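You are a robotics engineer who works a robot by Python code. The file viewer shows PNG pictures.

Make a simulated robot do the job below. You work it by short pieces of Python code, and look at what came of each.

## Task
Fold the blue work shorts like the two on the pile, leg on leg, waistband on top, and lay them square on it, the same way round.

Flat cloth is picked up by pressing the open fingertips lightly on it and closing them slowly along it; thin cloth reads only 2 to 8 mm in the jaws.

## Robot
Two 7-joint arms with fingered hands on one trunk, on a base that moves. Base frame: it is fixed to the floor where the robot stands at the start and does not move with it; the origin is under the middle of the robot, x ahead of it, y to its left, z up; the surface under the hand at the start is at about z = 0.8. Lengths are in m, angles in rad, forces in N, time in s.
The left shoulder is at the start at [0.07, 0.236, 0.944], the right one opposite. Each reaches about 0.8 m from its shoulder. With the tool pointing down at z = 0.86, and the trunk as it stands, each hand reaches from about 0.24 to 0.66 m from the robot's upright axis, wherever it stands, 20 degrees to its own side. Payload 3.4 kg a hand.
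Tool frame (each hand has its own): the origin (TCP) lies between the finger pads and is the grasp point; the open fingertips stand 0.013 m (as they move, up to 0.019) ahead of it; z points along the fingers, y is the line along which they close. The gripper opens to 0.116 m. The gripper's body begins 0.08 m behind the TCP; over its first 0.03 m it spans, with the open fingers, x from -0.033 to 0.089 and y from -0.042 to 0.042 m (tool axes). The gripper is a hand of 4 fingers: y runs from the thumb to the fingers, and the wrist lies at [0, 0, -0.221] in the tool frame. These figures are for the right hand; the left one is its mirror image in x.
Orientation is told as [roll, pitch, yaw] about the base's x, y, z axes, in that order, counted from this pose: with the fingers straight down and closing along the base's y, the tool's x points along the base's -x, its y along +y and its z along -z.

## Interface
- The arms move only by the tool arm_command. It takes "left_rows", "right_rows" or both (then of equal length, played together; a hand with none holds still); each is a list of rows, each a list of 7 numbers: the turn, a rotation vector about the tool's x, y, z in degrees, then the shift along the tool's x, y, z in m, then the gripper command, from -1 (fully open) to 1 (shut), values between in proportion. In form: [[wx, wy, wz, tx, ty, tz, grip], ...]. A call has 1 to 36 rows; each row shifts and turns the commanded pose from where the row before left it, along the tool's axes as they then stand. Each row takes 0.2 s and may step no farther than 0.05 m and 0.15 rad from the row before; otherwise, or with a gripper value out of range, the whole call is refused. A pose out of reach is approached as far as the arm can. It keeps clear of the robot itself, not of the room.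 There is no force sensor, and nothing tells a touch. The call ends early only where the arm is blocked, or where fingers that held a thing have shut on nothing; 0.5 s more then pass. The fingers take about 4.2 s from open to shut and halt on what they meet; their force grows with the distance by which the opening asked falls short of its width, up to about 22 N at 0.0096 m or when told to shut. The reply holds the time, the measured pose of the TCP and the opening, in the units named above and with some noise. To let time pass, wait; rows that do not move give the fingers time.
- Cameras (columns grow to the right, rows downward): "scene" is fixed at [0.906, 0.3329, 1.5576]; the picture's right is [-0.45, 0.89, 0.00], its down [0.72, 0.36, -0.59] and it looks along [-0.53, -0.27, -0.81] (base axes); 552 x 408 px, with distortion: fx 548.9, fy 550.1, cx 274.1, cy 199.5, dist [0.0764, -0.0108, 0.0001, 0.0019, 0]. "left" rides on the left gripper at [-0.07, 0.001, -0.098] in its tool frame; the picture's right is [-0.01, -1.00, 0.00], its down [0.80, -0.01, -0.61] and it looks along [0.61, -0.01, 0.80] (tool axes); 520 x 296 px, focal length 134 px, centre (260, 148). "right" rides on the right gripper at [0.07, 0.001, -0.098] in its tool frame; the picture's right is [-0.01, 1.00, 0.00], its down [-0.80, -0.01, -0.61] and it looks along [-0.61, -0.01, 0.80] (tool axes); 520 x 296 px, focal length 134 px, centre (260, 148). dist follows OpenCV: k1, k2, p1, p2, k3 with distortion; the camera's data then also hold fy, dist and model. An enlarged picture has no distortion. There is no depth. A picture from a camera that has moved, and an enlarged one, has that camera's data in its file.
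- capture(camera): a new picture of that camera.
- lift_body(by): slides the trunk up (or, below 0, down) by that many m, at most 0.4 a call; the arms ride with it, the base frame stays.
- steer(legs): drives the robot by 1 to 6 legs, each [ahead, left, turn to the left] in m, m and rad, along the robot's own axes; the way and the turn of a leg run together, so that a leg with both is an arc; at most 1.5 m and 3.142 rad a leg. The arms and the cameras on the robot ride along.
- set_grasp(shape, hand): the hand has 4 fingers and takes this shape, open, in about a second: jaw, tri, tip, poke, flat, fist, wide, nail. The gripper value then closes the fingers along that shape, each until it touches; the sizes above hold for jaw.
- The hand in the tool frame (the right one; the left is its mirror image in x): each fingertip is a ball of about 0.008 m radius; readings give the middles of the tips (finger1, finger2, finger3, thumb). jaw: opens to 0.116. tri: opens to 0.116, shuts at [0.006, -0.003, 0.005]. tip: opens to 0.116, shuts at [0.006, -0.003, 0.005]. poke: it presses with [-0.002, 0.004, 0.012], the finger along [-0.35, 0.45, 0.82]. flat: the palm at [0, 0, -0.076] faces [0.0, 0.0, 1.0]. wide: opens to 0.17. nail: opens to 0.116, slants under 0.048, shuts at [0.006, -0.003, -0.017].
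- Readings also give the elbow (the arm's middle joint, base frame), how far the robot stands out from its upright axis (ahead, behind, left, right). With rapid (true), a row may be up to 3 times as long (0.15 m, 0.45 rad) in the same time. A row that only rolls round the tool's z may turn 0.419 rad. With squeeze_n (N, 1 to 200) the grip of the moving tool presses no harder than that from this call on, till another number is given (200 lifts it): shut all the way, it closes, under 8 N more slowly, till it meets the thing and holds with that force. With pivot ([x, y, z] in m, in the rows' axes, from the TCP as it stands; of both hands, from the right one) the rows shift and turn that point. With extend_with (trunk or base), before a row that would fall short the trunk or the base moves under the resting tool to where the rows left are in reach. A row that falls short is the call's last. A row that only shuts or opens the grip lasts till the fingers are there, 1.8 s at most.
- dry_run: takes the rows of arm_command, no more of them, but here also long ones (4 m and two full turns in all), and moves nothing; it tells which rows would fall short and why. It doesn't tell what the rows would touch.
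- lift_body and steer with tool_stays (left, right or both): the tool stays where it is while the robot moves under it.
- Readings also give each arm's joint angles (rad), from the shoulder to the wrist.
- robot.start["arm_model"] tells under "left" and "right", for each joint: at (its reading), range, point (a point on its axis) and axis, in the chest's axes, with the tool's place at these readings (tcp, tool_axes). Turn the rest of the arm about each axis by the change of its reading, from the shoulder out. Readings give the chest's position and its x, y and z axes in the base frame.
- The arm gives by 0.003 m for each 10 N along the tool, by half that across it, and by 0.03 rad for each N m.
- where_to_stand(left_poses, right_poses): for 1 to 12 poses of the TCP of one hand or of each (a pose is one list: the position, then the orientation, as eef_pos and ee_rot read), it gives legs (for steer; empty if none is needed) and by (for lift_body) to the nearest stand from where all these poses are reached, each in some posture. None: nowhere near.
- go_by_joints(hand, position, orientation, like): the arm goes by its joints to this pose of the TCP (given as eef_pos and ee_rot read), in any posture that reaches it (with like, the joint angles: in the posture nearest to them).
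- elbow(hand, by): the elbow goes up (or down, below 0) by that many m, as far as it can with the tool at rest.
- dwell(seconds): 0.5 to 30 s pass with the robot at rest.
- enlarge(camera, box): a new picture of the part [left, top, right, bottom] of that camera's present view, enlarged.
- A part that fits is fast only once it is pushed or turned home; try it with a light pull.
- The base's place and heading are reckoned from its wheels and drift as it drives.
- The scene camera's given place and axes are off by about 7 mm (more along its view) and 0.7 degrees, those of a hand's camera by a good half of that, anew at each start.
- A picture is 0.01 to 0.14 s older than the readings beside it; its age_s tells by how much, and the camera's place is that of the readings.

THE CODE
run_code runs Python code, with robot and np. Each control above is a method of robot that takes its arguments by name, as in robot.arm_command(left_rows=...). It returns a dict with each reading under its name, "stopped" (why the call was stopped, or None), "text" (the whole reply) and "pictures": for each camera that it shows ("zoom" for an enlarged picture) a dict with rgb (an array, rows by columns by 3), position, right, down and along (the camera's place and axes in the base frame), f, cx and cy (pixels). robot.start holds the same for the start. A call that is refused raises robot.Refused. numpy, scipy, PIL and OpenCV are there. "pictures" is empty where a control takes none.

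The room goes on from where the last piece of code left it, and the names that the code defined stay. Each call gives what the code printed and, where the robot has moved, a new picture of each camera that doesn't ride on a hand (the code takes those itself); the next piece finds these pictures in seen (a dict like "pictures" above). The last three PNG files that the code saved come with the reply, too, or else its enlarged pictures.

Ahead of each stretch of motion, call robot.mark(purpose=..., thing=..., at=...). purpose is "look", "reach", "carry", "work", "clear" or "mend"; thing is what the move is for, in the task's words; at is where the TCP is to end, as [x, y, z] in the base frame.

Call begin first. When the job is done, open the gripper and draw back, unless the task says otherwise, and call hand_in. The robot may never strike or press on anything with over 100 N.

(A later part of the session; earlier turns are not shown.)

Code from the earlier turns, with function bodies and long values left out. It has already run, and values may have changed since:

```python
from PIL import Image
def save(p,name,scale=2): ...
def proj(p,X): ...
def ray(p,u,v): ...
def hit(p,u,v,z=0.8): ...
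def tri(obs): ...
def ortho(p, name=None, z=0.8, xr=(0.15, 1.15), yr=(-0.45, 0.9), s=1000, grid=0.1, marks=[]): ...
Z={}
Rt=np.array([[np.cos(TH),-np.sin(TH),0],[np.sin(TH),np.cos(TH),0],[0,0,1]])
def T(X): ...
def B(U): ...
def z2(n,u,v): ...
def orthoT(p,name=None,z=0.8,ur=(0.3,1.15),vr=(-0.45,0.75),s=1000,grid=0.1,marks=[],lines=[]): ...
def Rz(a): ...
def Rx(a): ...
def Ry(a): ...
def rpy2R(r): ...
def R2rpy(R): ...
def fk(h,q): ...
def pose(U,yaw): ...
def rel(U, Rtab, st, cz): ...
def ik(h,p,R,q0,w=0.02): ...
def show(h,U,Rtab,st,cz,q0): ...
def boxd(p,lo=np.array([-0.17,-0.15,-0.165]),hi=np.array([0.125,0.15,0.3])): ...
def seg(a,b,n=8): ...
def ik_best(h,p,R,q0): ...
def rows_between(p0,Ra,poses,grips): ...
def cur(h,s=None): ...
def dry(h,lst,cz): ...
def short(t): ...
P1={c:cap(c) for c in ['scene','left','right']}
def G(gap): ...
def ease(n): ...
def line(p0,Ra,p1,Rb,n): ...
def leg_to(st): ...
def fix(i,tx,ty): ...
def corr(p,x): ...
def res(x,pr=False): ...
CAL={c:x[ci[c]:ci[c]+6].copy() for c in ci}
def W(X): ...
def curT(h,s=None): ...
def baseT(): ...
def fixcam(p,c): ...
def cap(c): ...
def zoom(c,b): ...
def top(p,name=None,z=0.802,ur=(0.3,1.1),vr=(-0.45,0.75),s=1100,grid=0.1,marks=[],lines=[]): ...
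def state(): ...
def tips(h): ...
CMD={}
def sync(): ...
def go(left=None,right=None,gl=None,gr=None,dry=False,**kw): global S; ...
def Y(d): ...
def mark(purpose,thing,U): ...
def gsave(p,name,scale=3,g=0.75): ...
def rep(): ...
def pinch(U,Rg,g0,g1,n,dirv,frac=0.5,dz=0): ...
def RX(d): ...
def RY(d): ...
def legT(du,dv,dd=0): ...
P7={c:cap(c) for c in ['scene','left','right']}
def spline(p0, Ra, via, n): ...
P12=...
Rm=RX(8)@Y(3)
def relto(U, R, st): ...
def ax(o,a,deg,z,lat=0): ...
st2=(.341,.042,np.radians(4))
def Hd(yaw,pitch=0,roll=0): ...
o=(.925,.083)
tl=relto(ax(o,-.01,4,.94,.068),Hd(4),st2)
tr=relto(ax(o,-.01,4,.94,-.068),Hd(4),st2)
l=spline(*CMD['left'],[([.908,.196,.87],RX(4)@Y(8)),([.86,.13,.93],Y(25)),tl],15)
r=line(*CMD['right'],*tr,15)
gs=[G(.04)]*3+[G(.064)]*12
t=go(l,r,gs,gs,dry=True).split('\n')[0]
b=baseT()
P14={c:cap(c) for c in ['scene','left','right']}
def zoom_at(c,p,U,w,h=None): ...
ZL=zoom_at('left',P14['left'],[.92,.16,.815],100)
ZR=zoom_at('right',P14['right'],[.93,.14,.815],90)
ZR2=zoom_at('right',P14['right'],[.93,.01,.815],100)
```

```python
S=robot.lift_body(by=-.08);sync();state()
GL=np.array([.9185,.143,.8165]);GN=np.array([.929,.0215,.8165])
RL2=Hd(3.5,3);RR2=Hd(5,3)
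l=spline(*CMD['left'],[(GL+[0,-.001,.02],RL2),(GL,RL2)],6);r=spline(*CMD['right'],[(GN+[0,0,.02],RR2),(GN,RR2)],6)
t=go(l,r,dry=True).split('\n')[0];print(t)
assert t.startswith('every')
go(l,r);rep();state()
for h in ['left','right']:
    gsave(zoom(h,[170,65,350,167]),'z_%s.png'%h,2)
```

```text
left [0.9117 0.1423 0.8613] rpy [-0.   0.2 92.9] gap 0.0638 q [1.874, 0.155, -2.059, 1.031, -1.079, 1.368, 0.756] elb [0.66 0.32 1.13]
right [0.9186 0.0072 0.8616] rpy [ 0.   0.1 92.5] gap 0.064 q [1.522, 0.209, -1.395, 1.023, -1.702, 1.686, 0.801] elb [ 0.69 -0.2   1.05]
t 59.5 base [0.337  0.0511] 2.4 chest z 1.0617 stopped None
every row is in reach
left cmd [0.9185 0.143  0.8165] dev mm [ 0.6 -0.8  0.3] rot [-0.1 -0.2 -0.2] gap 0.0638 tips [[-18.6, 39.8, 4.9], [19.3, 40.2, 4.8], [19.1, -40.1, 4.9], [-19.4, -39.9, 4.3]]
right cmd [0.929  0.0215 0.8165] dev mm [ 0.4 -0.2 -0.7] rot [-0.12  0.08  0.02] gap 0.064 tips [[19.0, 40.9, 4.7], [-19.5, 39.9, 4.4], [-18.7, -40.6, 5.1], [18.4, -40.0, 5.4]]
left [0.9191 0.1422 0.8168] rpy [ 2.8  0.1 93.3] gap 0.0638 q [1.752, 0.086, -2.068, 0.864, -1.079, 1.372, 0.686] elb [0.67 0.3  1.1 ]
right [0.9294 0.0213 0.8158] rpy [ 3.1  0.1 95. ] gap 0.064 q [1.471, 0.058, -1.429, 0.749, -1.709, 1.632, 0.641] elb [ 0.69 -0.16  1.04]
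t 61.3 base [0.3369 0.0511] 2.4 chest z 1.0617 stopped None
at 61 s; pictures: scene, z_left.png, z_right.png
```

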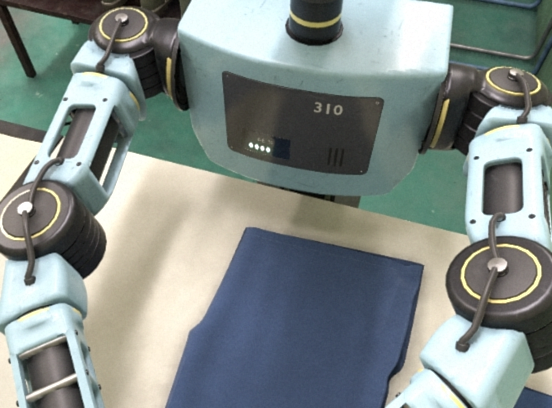

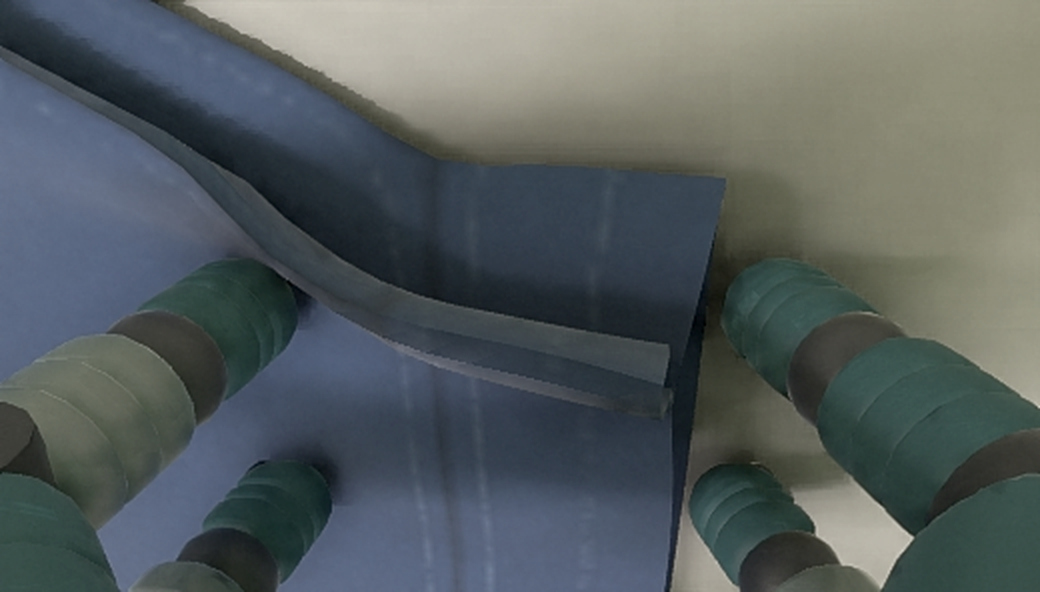

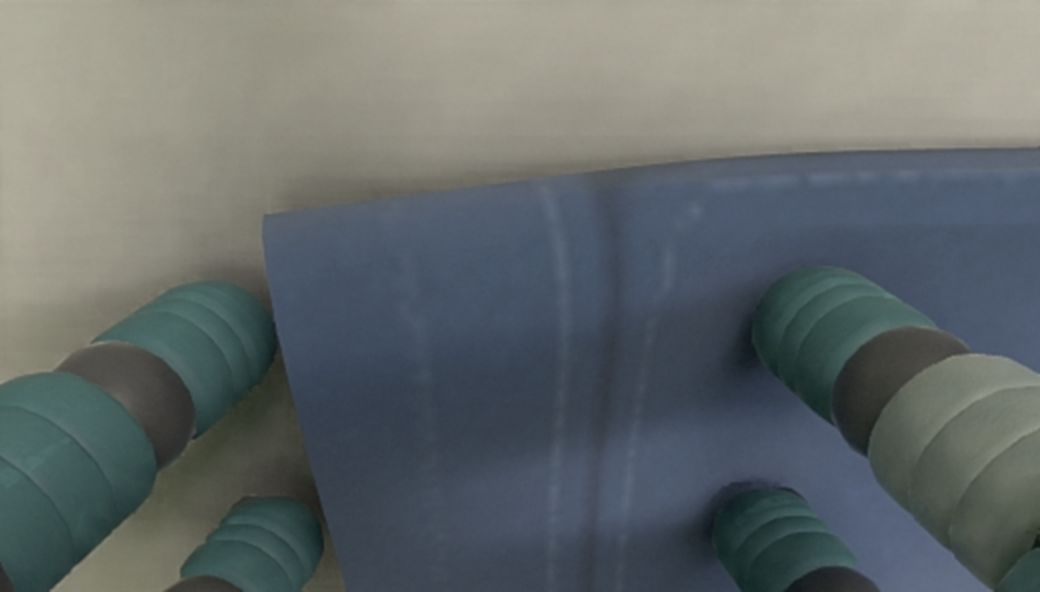

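```python
GL[2]=.8122;GN[2]=.8125
go([(GL,RL2)],[(GN,RR2)]);rep()
```

```text
left cmd [0.9185 0.143  0.8122] dev mm [ 0.6 -0.6  4. ] rot [-0.13 -0.72 -0.2 ] gap 0.0632 tips [[-18.6, 39.8, 4.9], [19.3, 39.4, 3.3], [19.1, -40.1, 4.9], [-19.4, -39.9, 4.3]]
right cmd [0.929  0.0215 0.8125] dev mm [ 0.  -0.4  2.6] rot [-0.09 -0.32  0.02] gap 0.0636 tips [[18.9, 40.0, 3.7], [-19.5, 39.9, 4.4], [-18.7, -40.6, 5.1], [18.4, -40.0, 5.4]]
at 62 s; pictures: scene
```

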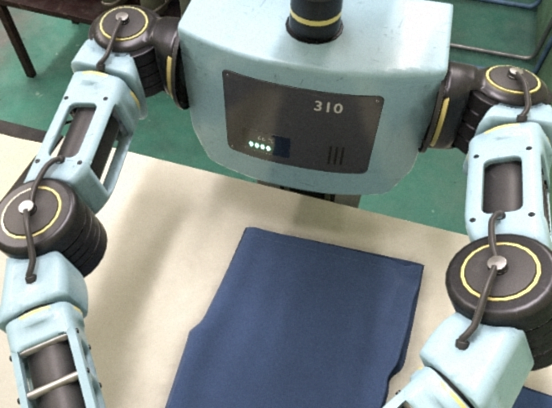

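```python
RL2=Hd(3.5,5.5);RR2=Hd(5,4.5)
dL=-Rz(np.radians(3.5))@[1,0,0];dR=-Rz(np.radians(5))@[1,0,0]
l,gl=pinch(GL,RL2,.064,.032,8,dL,dz=-.001);r,gr=pinch(GN,RR2,.064,.032,8,dR,dz=-.0015)
go(l,r,gl,gr);rep()
for h in ['left','right']:
    gsave(zoom(h,[170,65,350,167]),'z_%s.png'%h,2)
```

```text
left cmd [0.9025 0.142  0.8112] dev mm [ 0.5 -1.   3.4] rot [-0.1  -0.18  0.03] gap 0.0204 tips [[-18.6, 12.1, 2.1], [19.3, 13.3, 1.7], [18.3, -12.7, 2.4], [-18.3, -13.6, 3.5]]
right cmd [0.9131 0.0201 0.811 ] dev mm [-0.   0.7  3. ] rot [ 0.13 -0.19 -0.09] gap 0.0216 tips [[19.1, 9.3, 1.0], [-19.0, 13.6, 1.8], [-18.4, -12.3, 1.8], [17.9, -15.0, 2.9]]
at 65 s; pictures: scene, z_left.png, z_right.png
```

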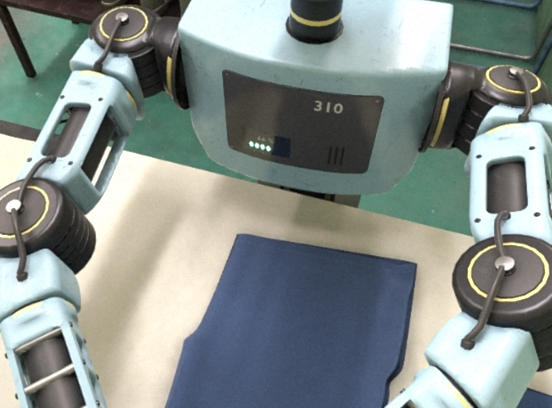

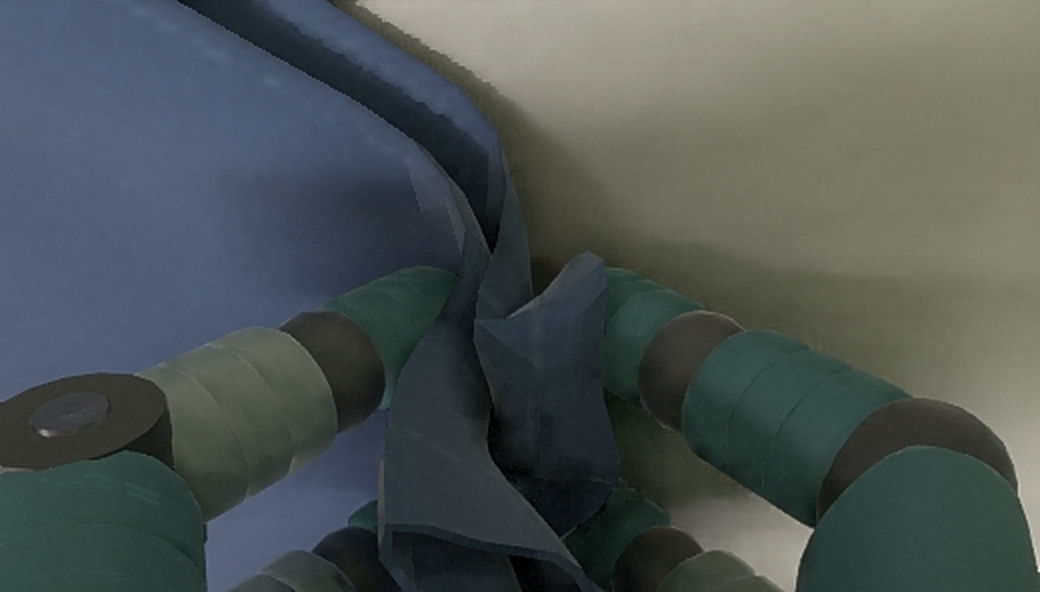

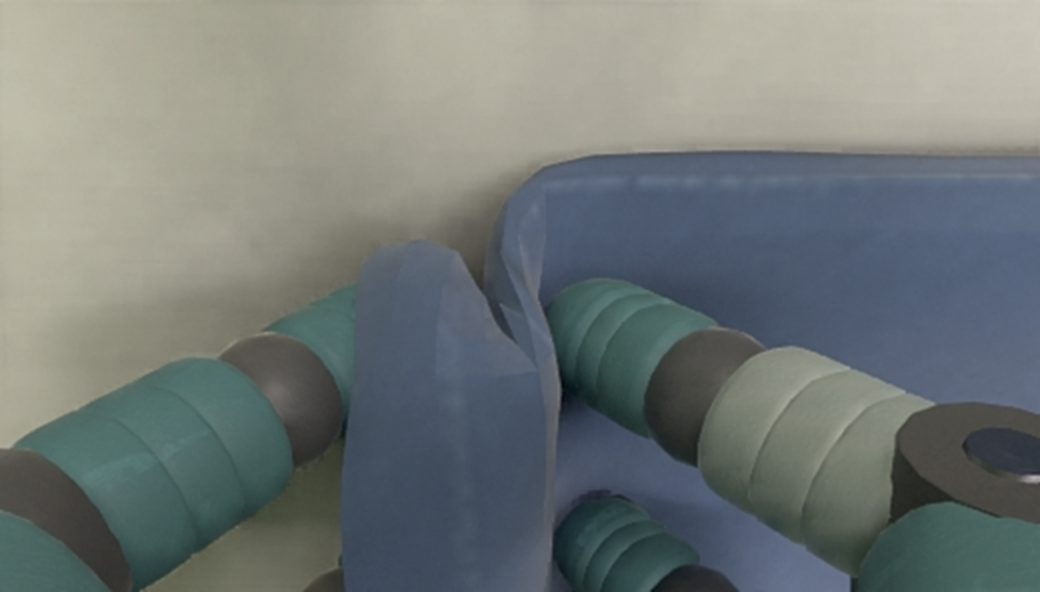

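```python
print(S['text'][:300])
for h in ['left','right']:
    gsave(zoom(h,[150,85,370,235]),'z_%s.png'%h,3,g=.6)
top(cap('scene'),'o_scene.png',z=.806,ur=(.38,.8),vr=(-.15,.45),s=2200,grid=.05)
```

```text
time: 64.4
left_eef_pos: [0.8528, 0.3058, 0.8146]
left_ee_rot: [0.093, 0.002, 1.833]
left_finger_gap: 0.0204
left_shape: jaw
left_fingertips: [[-0.0186, 0.0121, 0.0021], [0.0193, 0.0133, 0.0017], [0.0183, -0.0127, 0.0024], [-0.0183, -0.0136, 0.0035]]
left_joint angles: [1.752, 0.103, -2.063, 0.908,
at 65 s; pictures: z_left.png, z_right.png, o_scene.png
```

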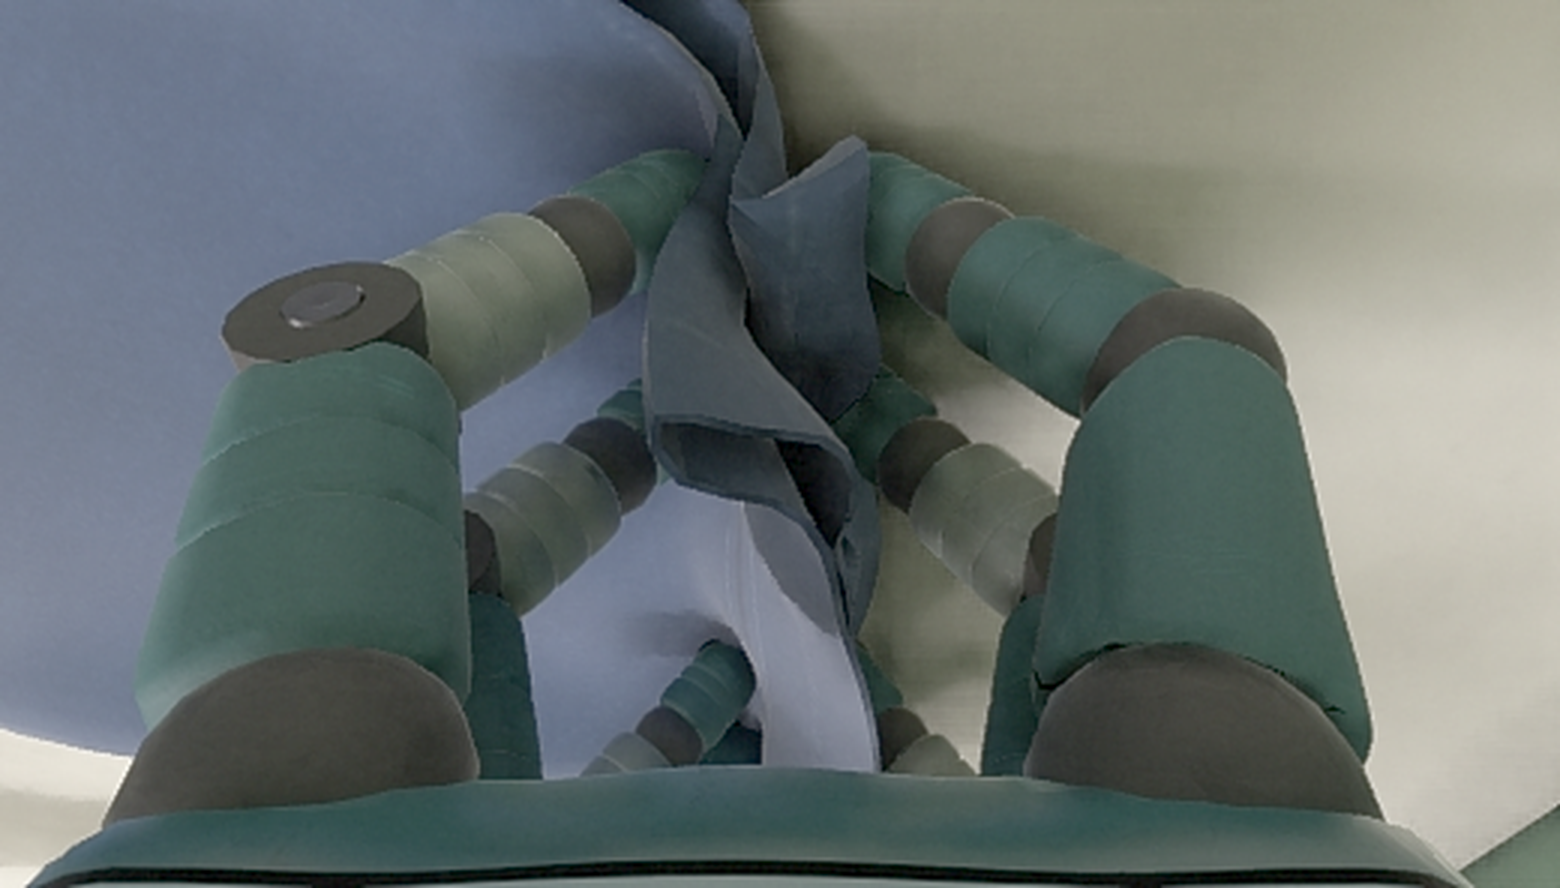

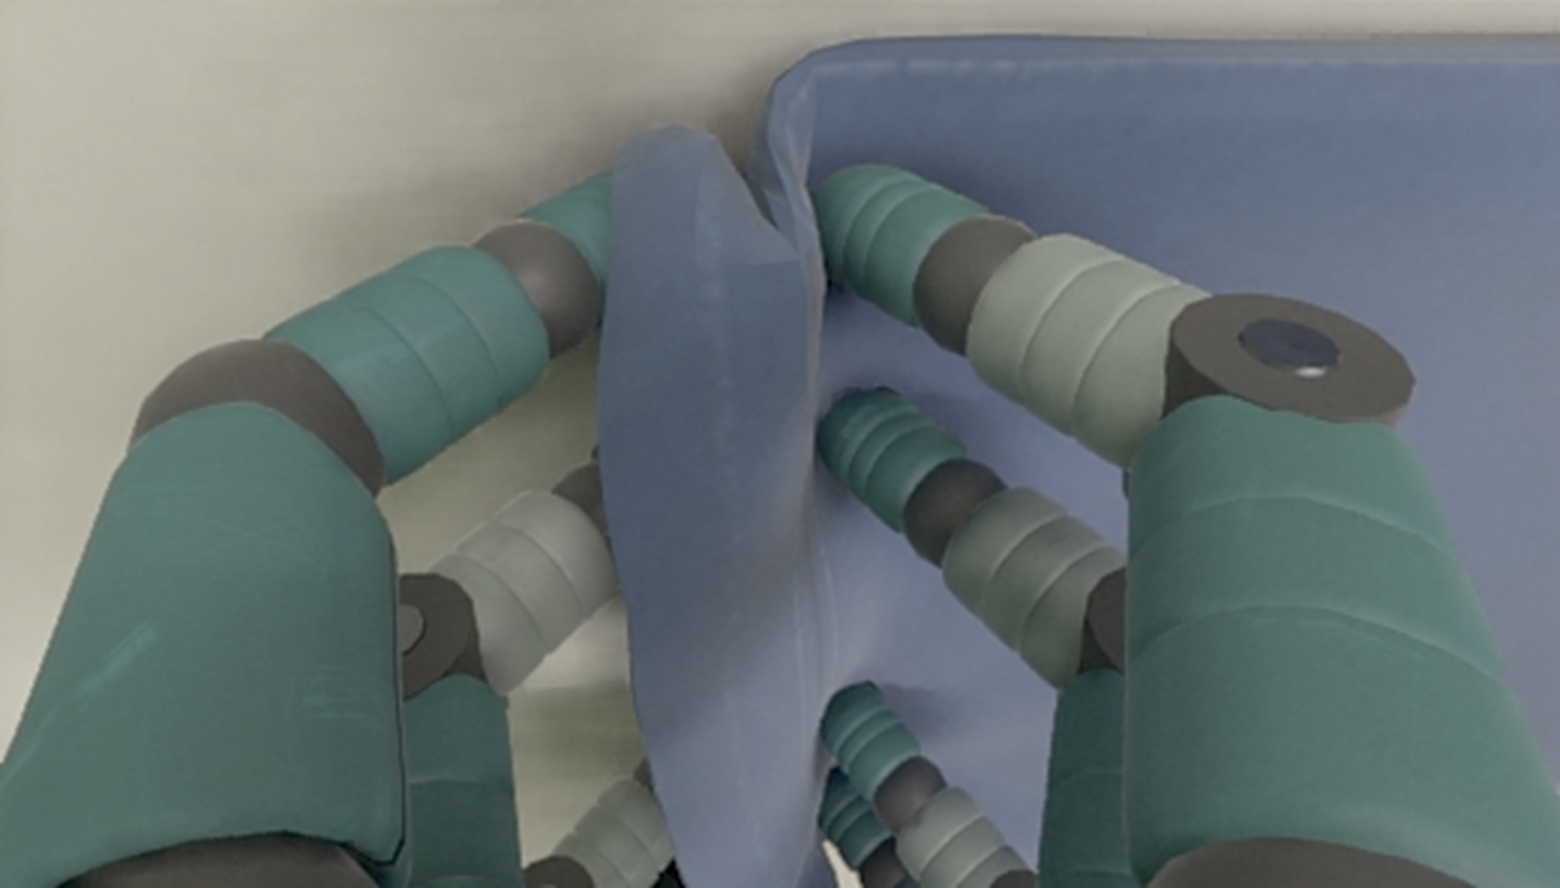

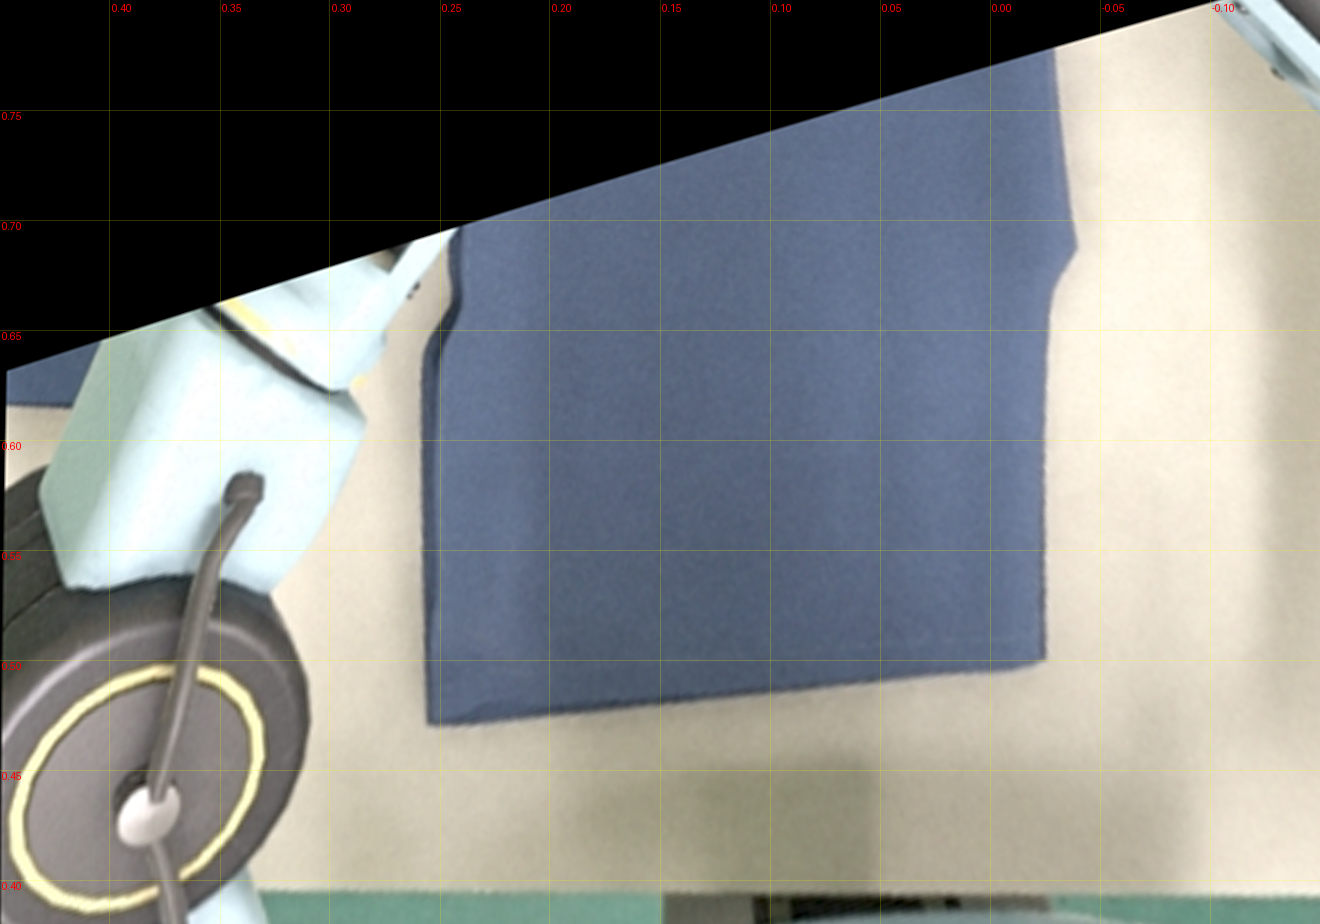

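```python
AX=6.0
def A(a,l,z): return Rz(np.radians(AX))@np.array([a,l,0])+[0,0,z]
def toA(U): return Rz(-np.radians(AX))@np.array(U)
print(toA(CMD['left'][0]),toA(CMD['right'][0]))
LL,LR=.046,-.0745
go([CMD['left']]*1,[CMD['right']]*1,1,1);rep()
mark('work','fold the waistband of the shorts back over the legs',A(.478,-.014,.83))
l=line(*CMD['left'],A(.836,LL,.95),Hd(5,-8),11);r=line(*CMD['right'],A(.834,LR,.95),Hd(6,-8),11)
go(l,r);state()
P15={c:cap(c) for c in ['scene','left','right']}
gsave(P15['left'],'left.png');gsave(P15['right'],'right.png')
```

```text
[0.9124 0.0469 0.8112] [ 0.9102 -0.0754  0.811 ]
left cmd [0.9025 0.142  0.8112] dev mm [-0.6 -0.9  4.2] rot [-0.22 -0.13  0.03] gap 0.0152 tips [[-19.1, 8.9, 1.8], [19.7, 9.8, 2.4], [18.9, -11.2, 3.2], [-18.3, -9.8, 1.3]]
right cmd [0.9131 0.0201 0.811 ] dev mm [-1.4  1.1  3.7] rot [ 0.18 -0.07 -0.09] gap 0.0164 tips [[19.8, 8.7, 0.5], [-19.2, 10.1, 2.3], [-18.6, -9.8, 3.4], [18.5, -11.7, 2.3]]
left [0.8263 0.1327 0.9491] rpy [-7.7 -0.1 94.7] gap 0.0146 q [2.199, 0.374, -2.009, 1.625, -1.121, 1.333, 1.133] elb [0.62 0.37 1.21]
right [0.8373 0.0131 0.9484] rpy [-7.8  0.1 96. ] gap 0.0158 q [1.618, 0.417, -1.306, 1.604, -1.648, 1.794, 1.107] elb [ 0.68 -0.26  1.08]
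t 68.6 base [0.3369 0.0511] 2.4 chest z 1.0633 stopped None
at 69 s; pictures: scene, left.png, right.png
```

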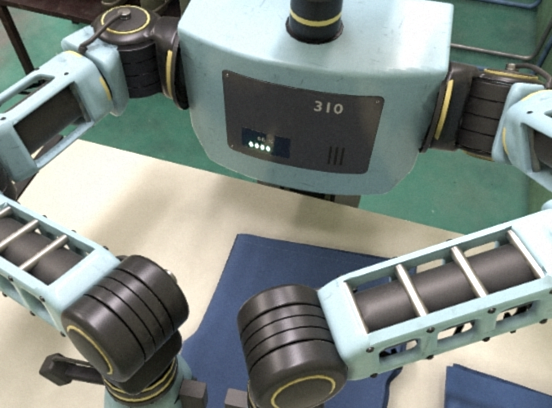

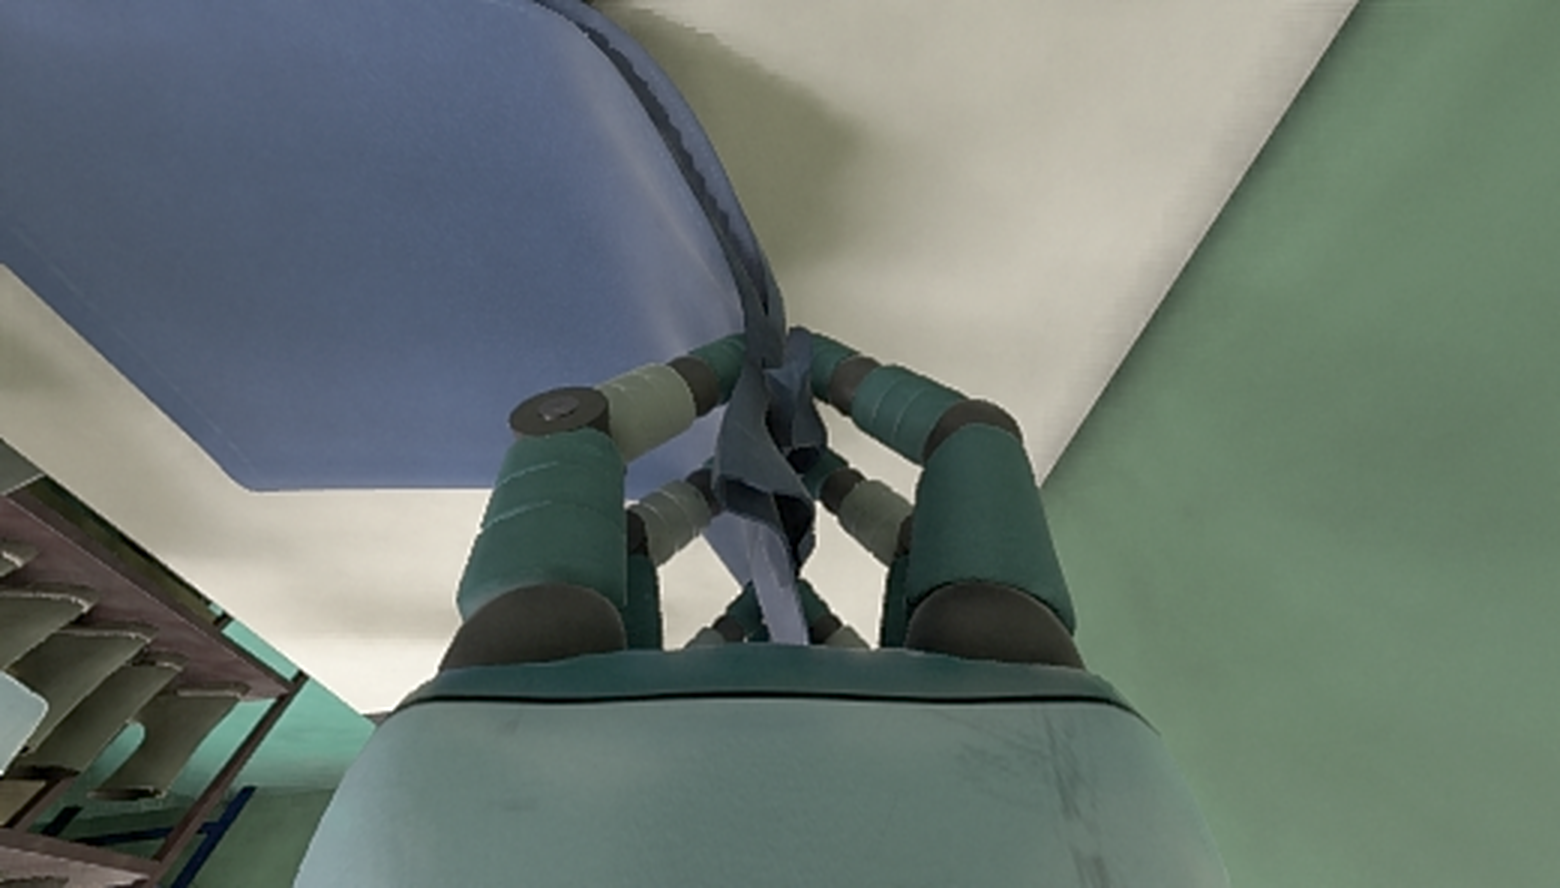

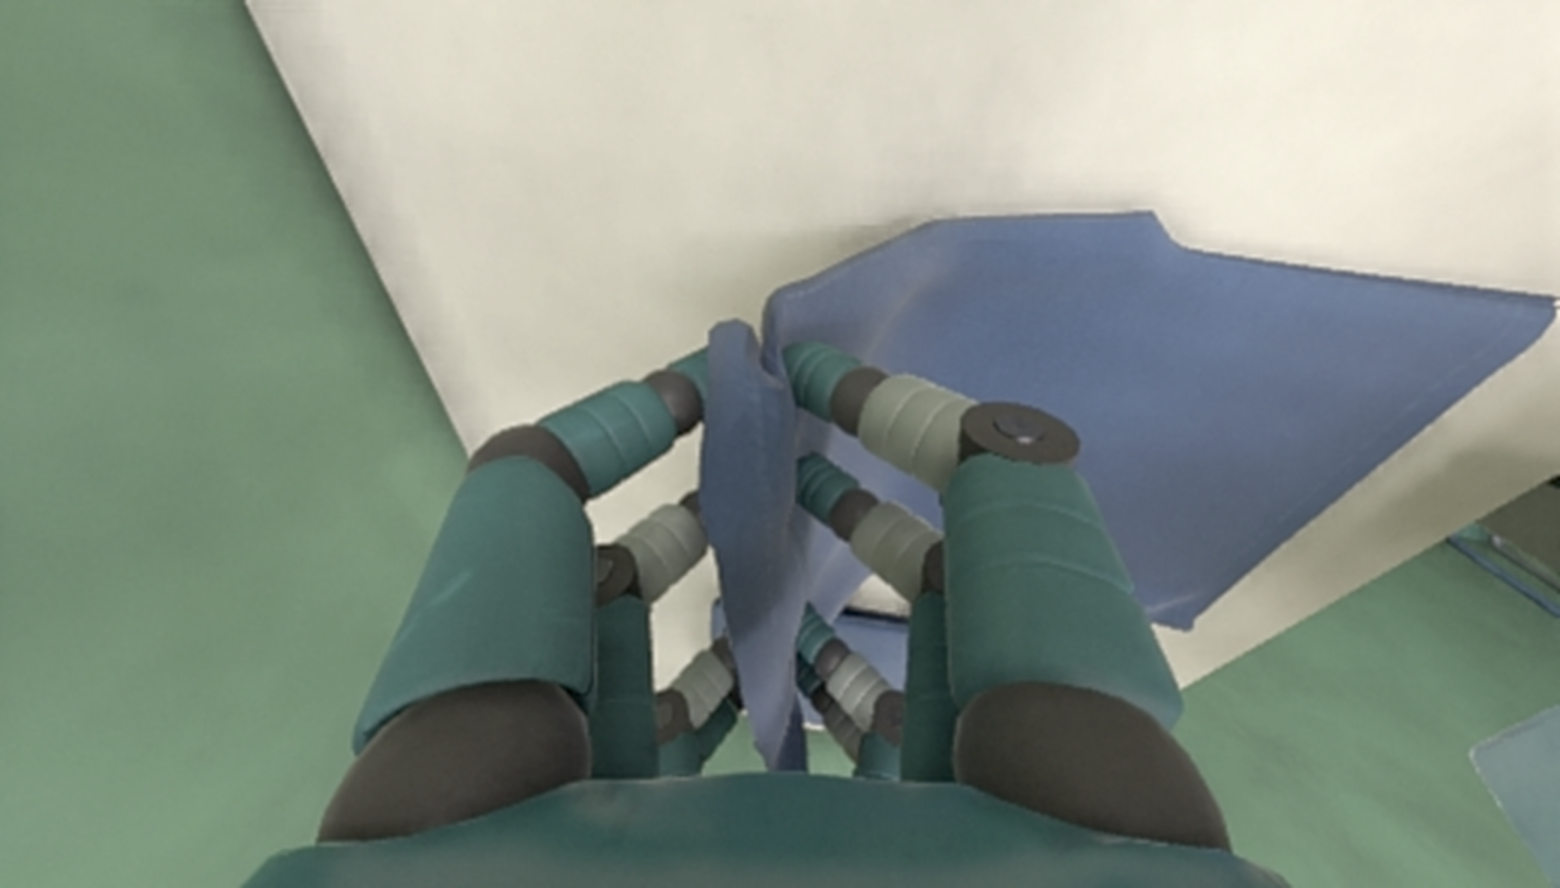

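```python
d=A(-.265,0,0)
S=robot.steer(legs=[legT(d[0],d[1],2)]) if False else robot.steer(legs=[legT(d[0],d[1],0)])
sync();state();print(toA(CMD['left'][0]),toA(CMD['right'][0]))
P16={c:cap(c) for c in ['scene','left','right']}
gsave(P16['left'],'left.png');gsave(P16['right'],'right.png');top(P16['scene'],'o_scene.png',z=.808,ur=(.38,.8),vr=(-.15,.45),s=2200,grid=.05)
```

```text
left [0.5654 0.1067 0.95  ] rpy [-7.8 -0.1 94.7] gap 0.0146 q [2.201, 0.374, -2.009, 1.625, -1.119, 1.333, 1.131] elb [0.35 0.35 1.21]
right [ 0.5761 -0.013   0.9489] rpy [-7.8  0.1 96. ] gap 0.0158 q [1.618, 0.417, -1.306, 1.606, -1.648, 1.796, 1.107] elb [ 0.42 -0.28  1.08]
t 71.0 base [0.0805 0.025 ] 2.5 chest z 1.0634 stopped None
[0.5734 0.047  0.95  ] [ 0.5716 -0.0732  0.9489]
at 71 s; pictures: scene, left.png, right.png, o_scene.png
```

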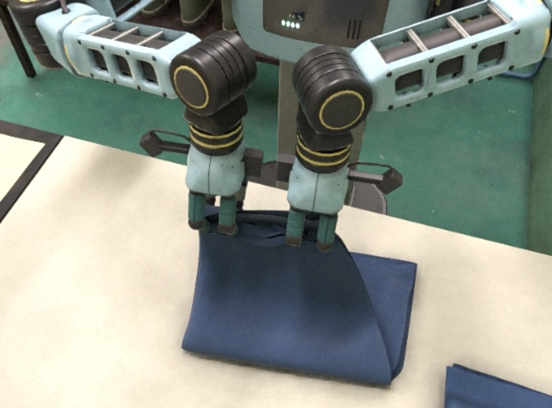

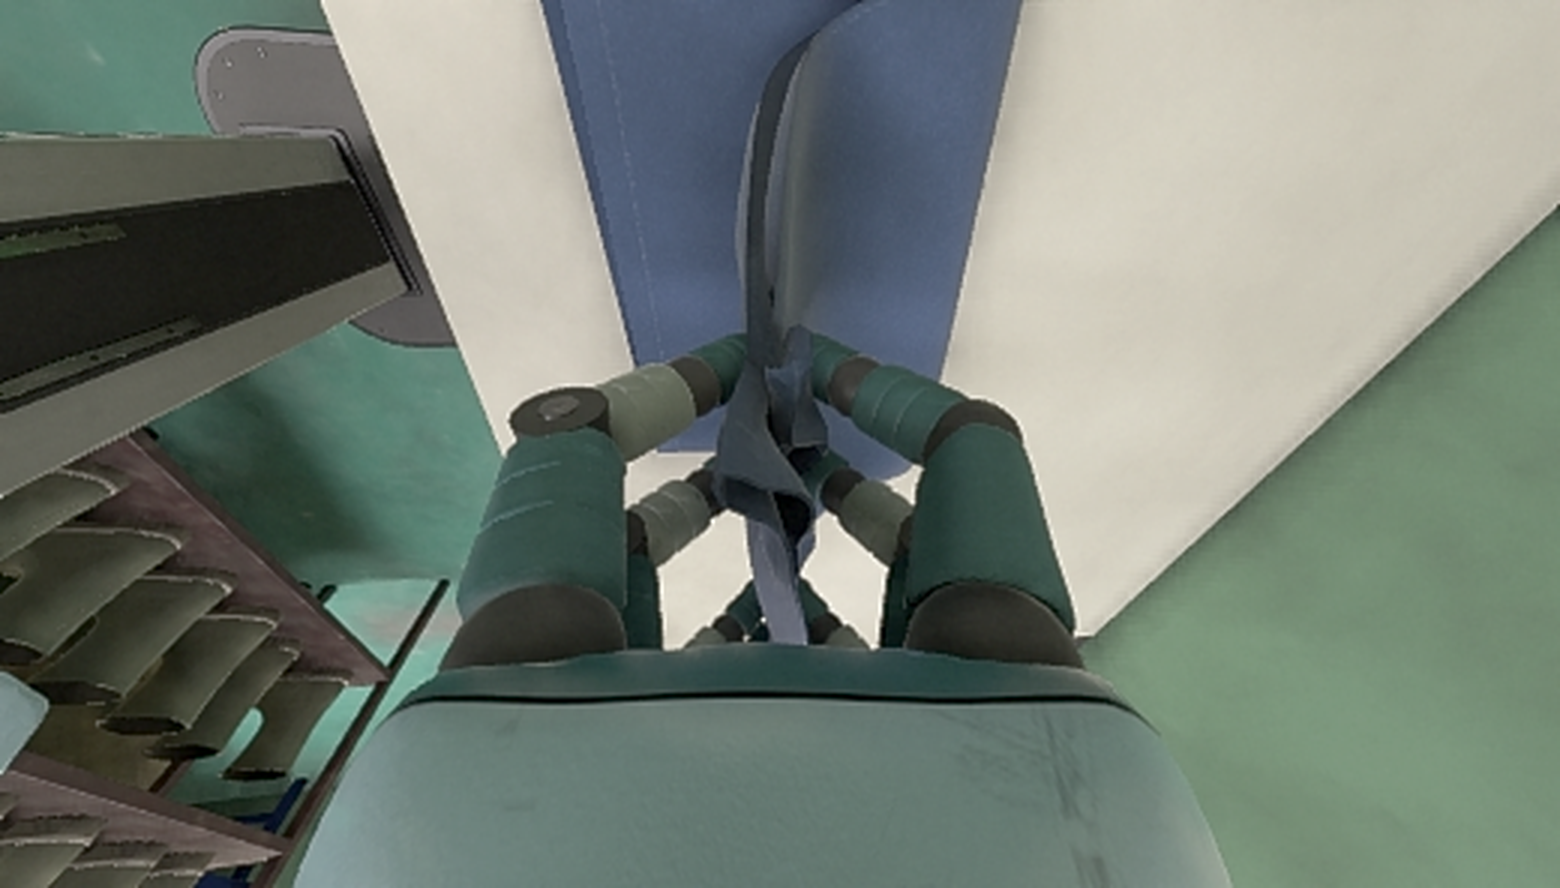

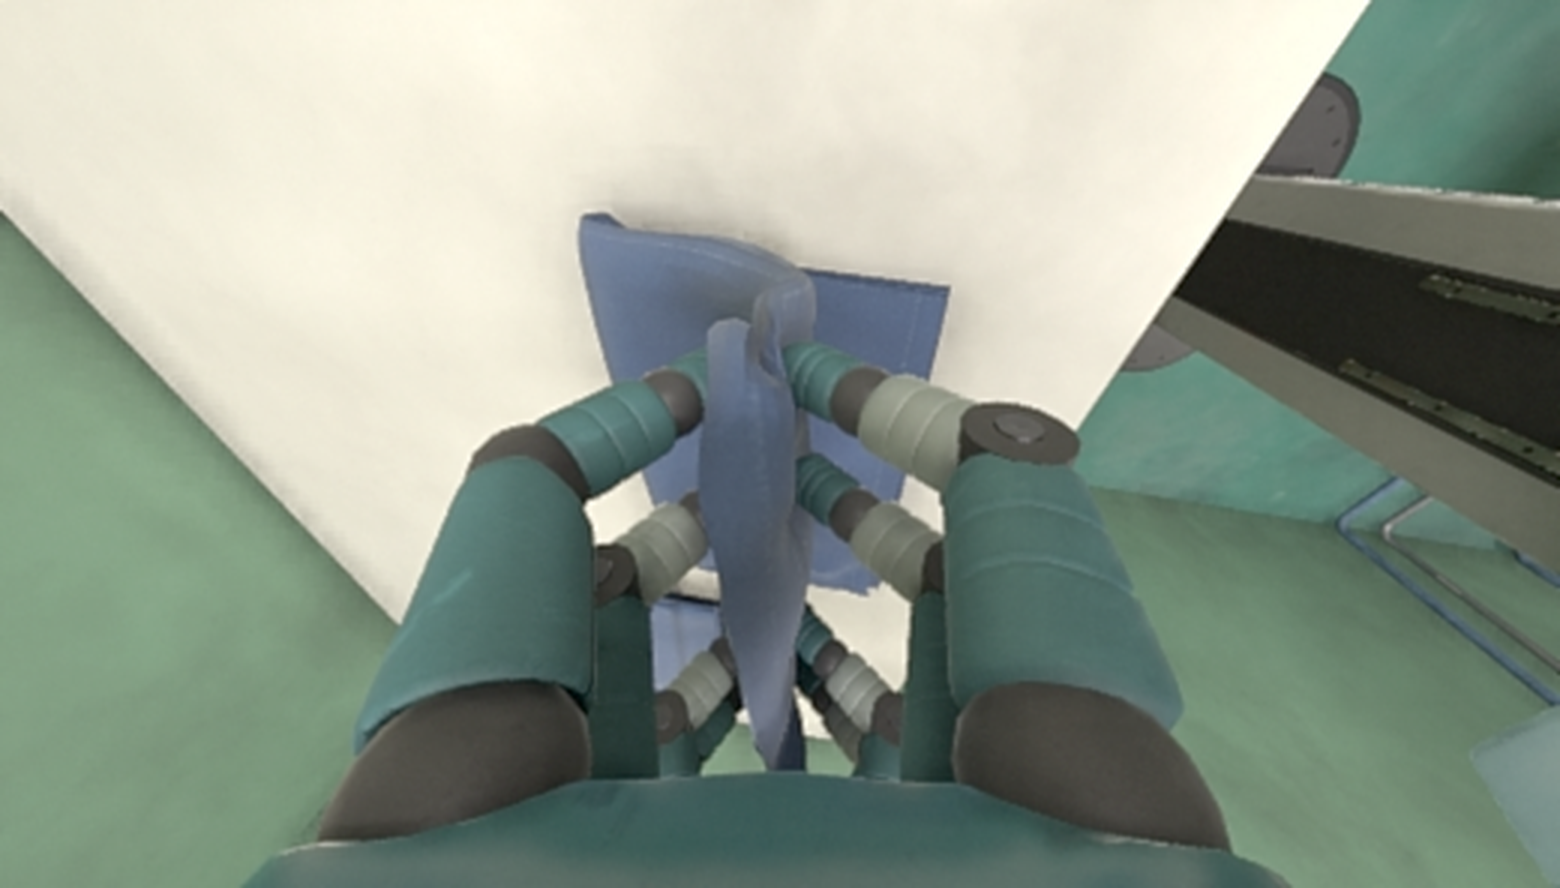

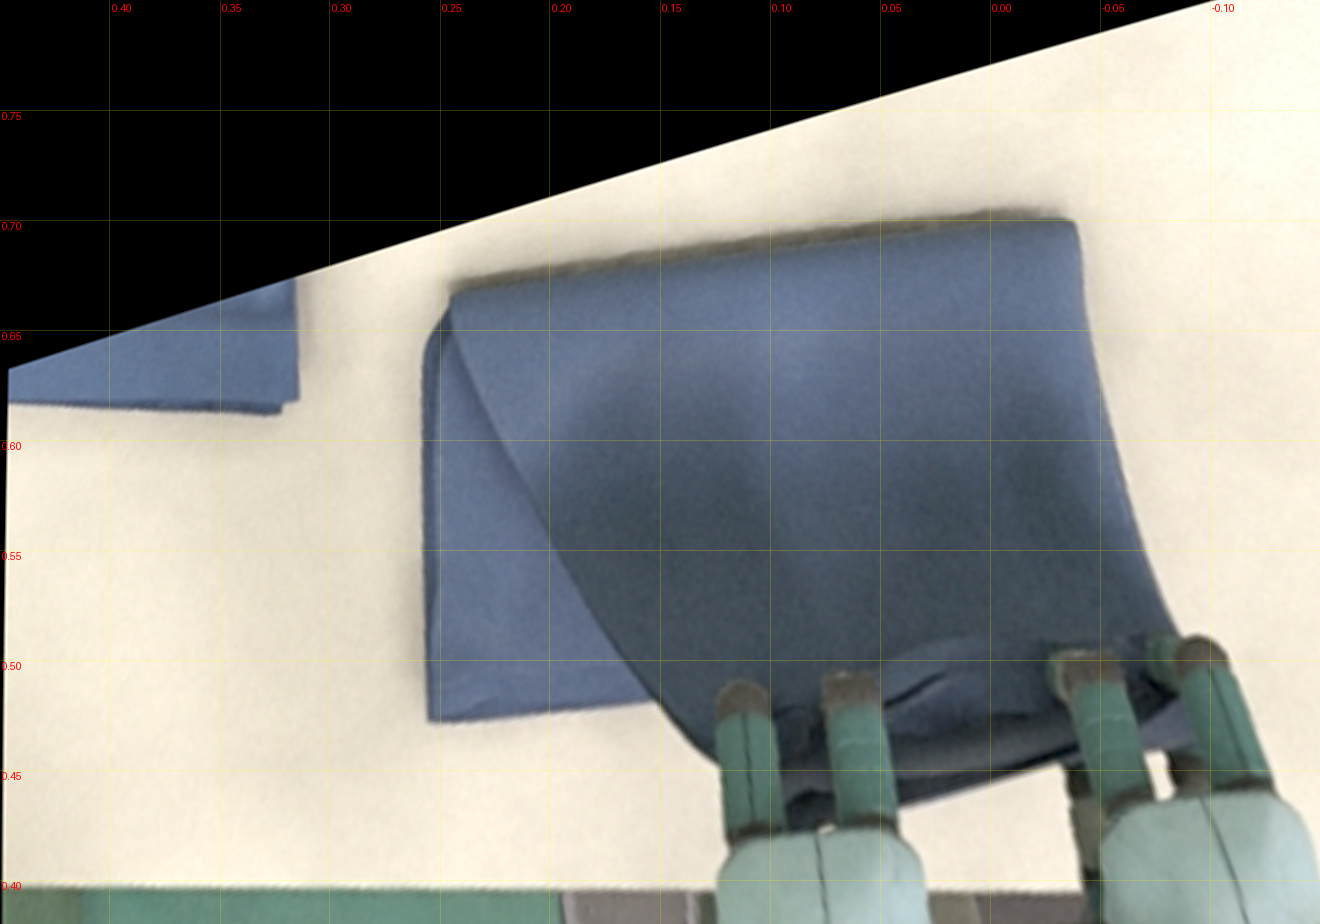

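```python
def fix0(p,c):
    q=corr(p,CAL[c]);q['position']=Rt.T@q['position']
    for k in ('right','down','along'): q[k]=Rt.T@q[k]
    return q
zb=fix0(Z['b'],'left');zr=fix0(Z['r1'],'right');za=fix0(Z['a'],'right');zc=fix0(Z['c'],'scene')
def o2(p,u,v,s=2): return (p,u/s-.5+.5/s,v/s-.5+.5/s)
for k,o in [('waist L top',[o2(zb,535,218),o2(zr,1224,148,3)]),('waist L 2',[o2(zb,551,236),o2(zr,1220,130,3)]),('waist L low',[o2(zb,595,238),o2(zr,1187,127,3)]),
  ('hem top a',[o2(zb,120,37),o2(zr,1336,237,3)]),('hem top b',[o2(zb,190,68),o2(zr,1322,225,3)]),('hem low',[o2(zb,220,80),o2(zr,1307,214,3)]),
  ('waist R top',[o2(zb,940,118),o2(za,812,166),o2(zc,226,440)]),('waist R low',[o2(zb,943,168),o2(za,812,132),o2(zc,282,420),o2(zr,875,178,3)])]:
    X,e=tri(o);print(k,X,np.round(e,4))
# far edge, seen from the near side and from the far side
for z in [.82,.825,.83,.835]:
    u,v=proj(P12['left'],np.array([[.888,.39,.81],[.885,.34,.81]]))
    u2,v2=proj(P14['right'],np.array([[.896,.45,.808],[.894,.62,.808]]))
    print(z,hit(*o2(za,600,464),z),hit(*o2(za,1000,418),z),hit(P12['left'],u[0],v[0],z),hit(P14['right'],u2[0],v2[0],z),hit(P14['right'],u2[1],v2[1],z))
M=Image.new('RGB',(1400,700))
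M.paste(top(fix0(P1['right'],'right'),z=.828,ur=(.57,.92),vr=(.29,.64),s=2000,grid=.05),(0,0));M.paste(top(P7['right'],z=.828,ur=(.57,.92),vr=(.283,.633),s=2000,grid=.05),(700,0));M.save('m.png')
```

```text
waist L top [0.6227 0.4981 0.8273] [0.0003 0.0003]
waist L 2 [0.618  0.5099 0.8114] [0.0001 0.0001]
waist L low [0.6139 0.4938 0.8074] [0.0003 0.0003]
hem top a [0.701  0.6123 0.8235] [0.0005 0.0005]
hem top b [0.6877 0.5912 0.8276] [0.0003 0.0003]
hem low [0.6886 0.6034 0.8096] [0.0003 0.0003]
waist R top [0.6223 0.3118 0.8195] [0.0007 0.0015 0.0011]
waist R low [0.6096 0.3231 0.8028] [0.0009 0.0005 0.0006 0.0002]
0.82 [0.9021 0.3335 0.82  ] [0.9026 0.6155 0.82  ] [0.8919 0.3798 0.82  ] [0.8973 0.4225 0.82  ] [0.8954 0.5833 0.82  ]
0.825 [0.894  0.3254 0.825 ] [0.8944 0.6032 0.825 ] [0.8938 0.3748 0.825 ] [0.8979 0.411  0.825 ] [0.896 0.568 0.825]
0.83 [0.8859 0.3174 0.83  ] [0.8863 0.5909 0.83  ] [0.8958 0.3697 0.83  ] [0.8984 0.3996 0.83  ] [0.8966 0.5527 0.83  ]
0.835 [0.8777 0.3094 0.835 ] [0.8782 0.5786 0.835 ] [0.8977 0.3646 0.835 ] [0.899  0.3881 0.835 ] [0.8972 0.5374 0.835 ]
at 71 s; pictures: m.png
```

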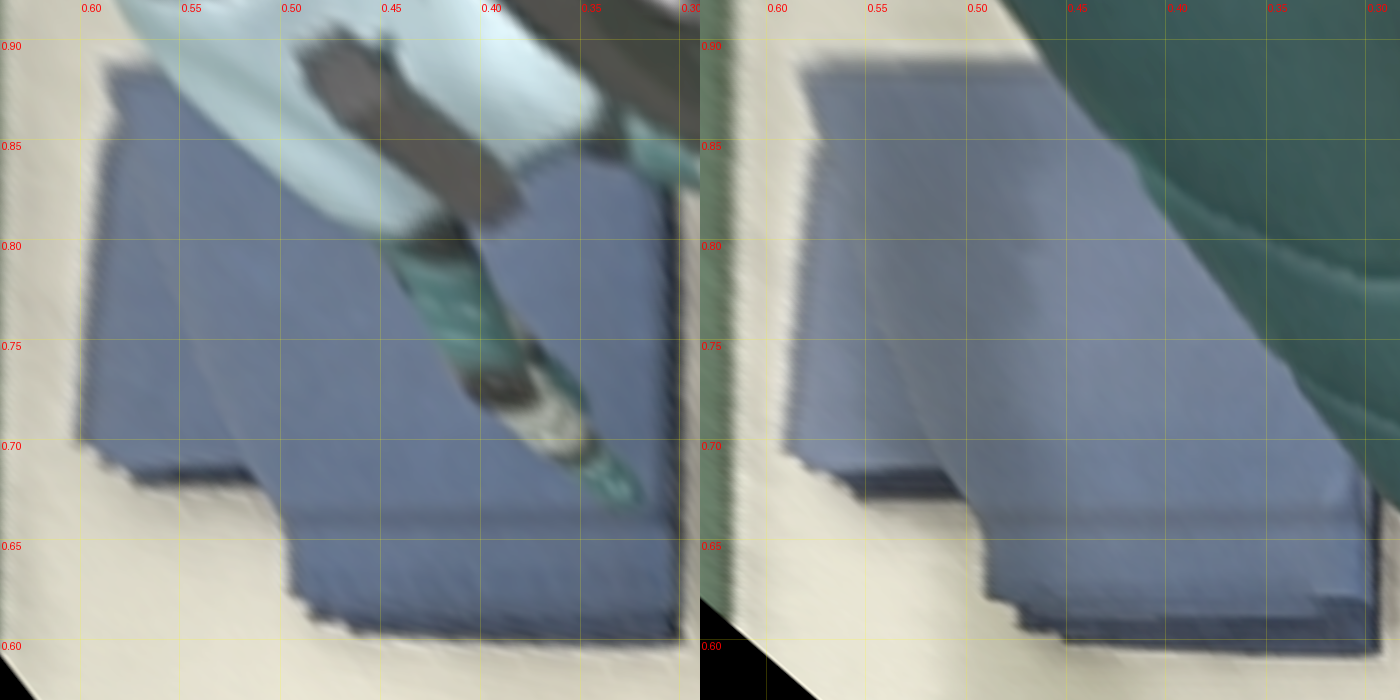

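```python
l=spline(*CMD['left'],[(A(.527,LL,.893),Hd(5.5,-24)),(A(.489,LL,.832),Hd(6,-40))],12)
r=spline(*CMD['right'],[(A(.526,LR,.893),Hd(6,-24)),(A(.487,LR,.832),Hd(6,-40))],12)
ex=lambda L_:[(A(.40,L_,.85),Hd(6,-35))]
t=go(l+ex(LL),r+ex(LR),dry=True).split('\n')[0];print(t)
assert t.startswith('every')
go(l,r);state();print(toA(CMD['left'][0]),toA(CMD['right'][0]))
P17={c:cap(c) for c in ['scene','left','right']}
gsave(P17['left'],'left.png');gsave(P17['right'],'right.png');top(P17['scene'],'o_scene.png',z=.812,ur=(.33,.75),vr=(-.15,.45),s=2200,grid=.05)
```

```text
left hand would fall short: row 13 (row 13: joint 4 at its end (1 is at the shoulder); short by 0.008 m and 0.0 rad; the last pose is in reach with the trunk moved by 0.05 m; with extend_with the robot looks for a place from which the rows are in reach)
Traceback (most recent call last):
  File "code46", line 6, in <module>
    assert t.startswith('every')
           ~~~~~~~~~~~~^^^^^^^^^
AssertionError
at 71 s; pictures: scene
```

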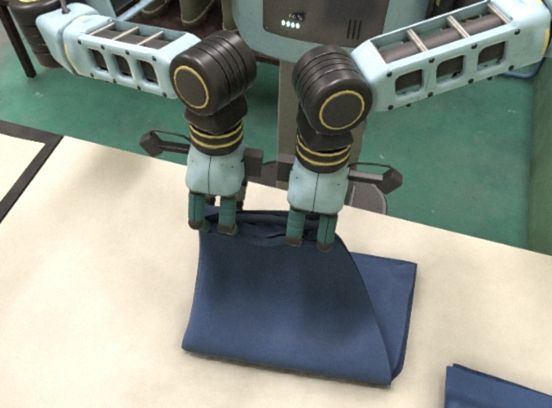

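```python
ex=lambda L_:[(A(.44,L_,.835),Hd(6,-32)),(A(.39,L_,.86),Hd(6,-18))]
t=go(l+ex(LL),r+ex(LR),dry=True).split('\n')[0];print(t)
assert t.startswith('every')
go(l,r);state();print(toA(CMD['left'][0]),toA(CMD['right'][0]))
P17={c:cap(c) for c in ['scene','left','right']}
gsave(P17['left'],'left.png');gsave(P17['right'],'right.png');top(P17['scene'],'o_scene.png',z=.812,ur=(.33,.75),vr=(-.15,.45),s=2200,grid=.05)
```

```text
every row is in reach
left [0.4817 0.0965 0.8321] rpy [-40.   -0.1  96. ] gap 0.014 q [2.244, 0.154, -2.257, 2.349, -2.082, 1.148, 2.363] elb [0.36 0.29 1.22]
right [ 0.4921 -0.0228  0.8321] rpy [-40.   -0.2  96.3] gap 0.0152 q [1.384, 0.644, -1.665, 2.409, -2.519, 1.637, 1.696] elb [ 0.4  -0.34  1.02]
t 74.1 base [0.0805 0.025 ] 2.5 chest z 1.064 stopped None
[0.489 0.046 0.832] [ 0.487  -0.0745  0.832 ]
at 74 s; pictures: scene, left.png, right.png, o_scene.png
```

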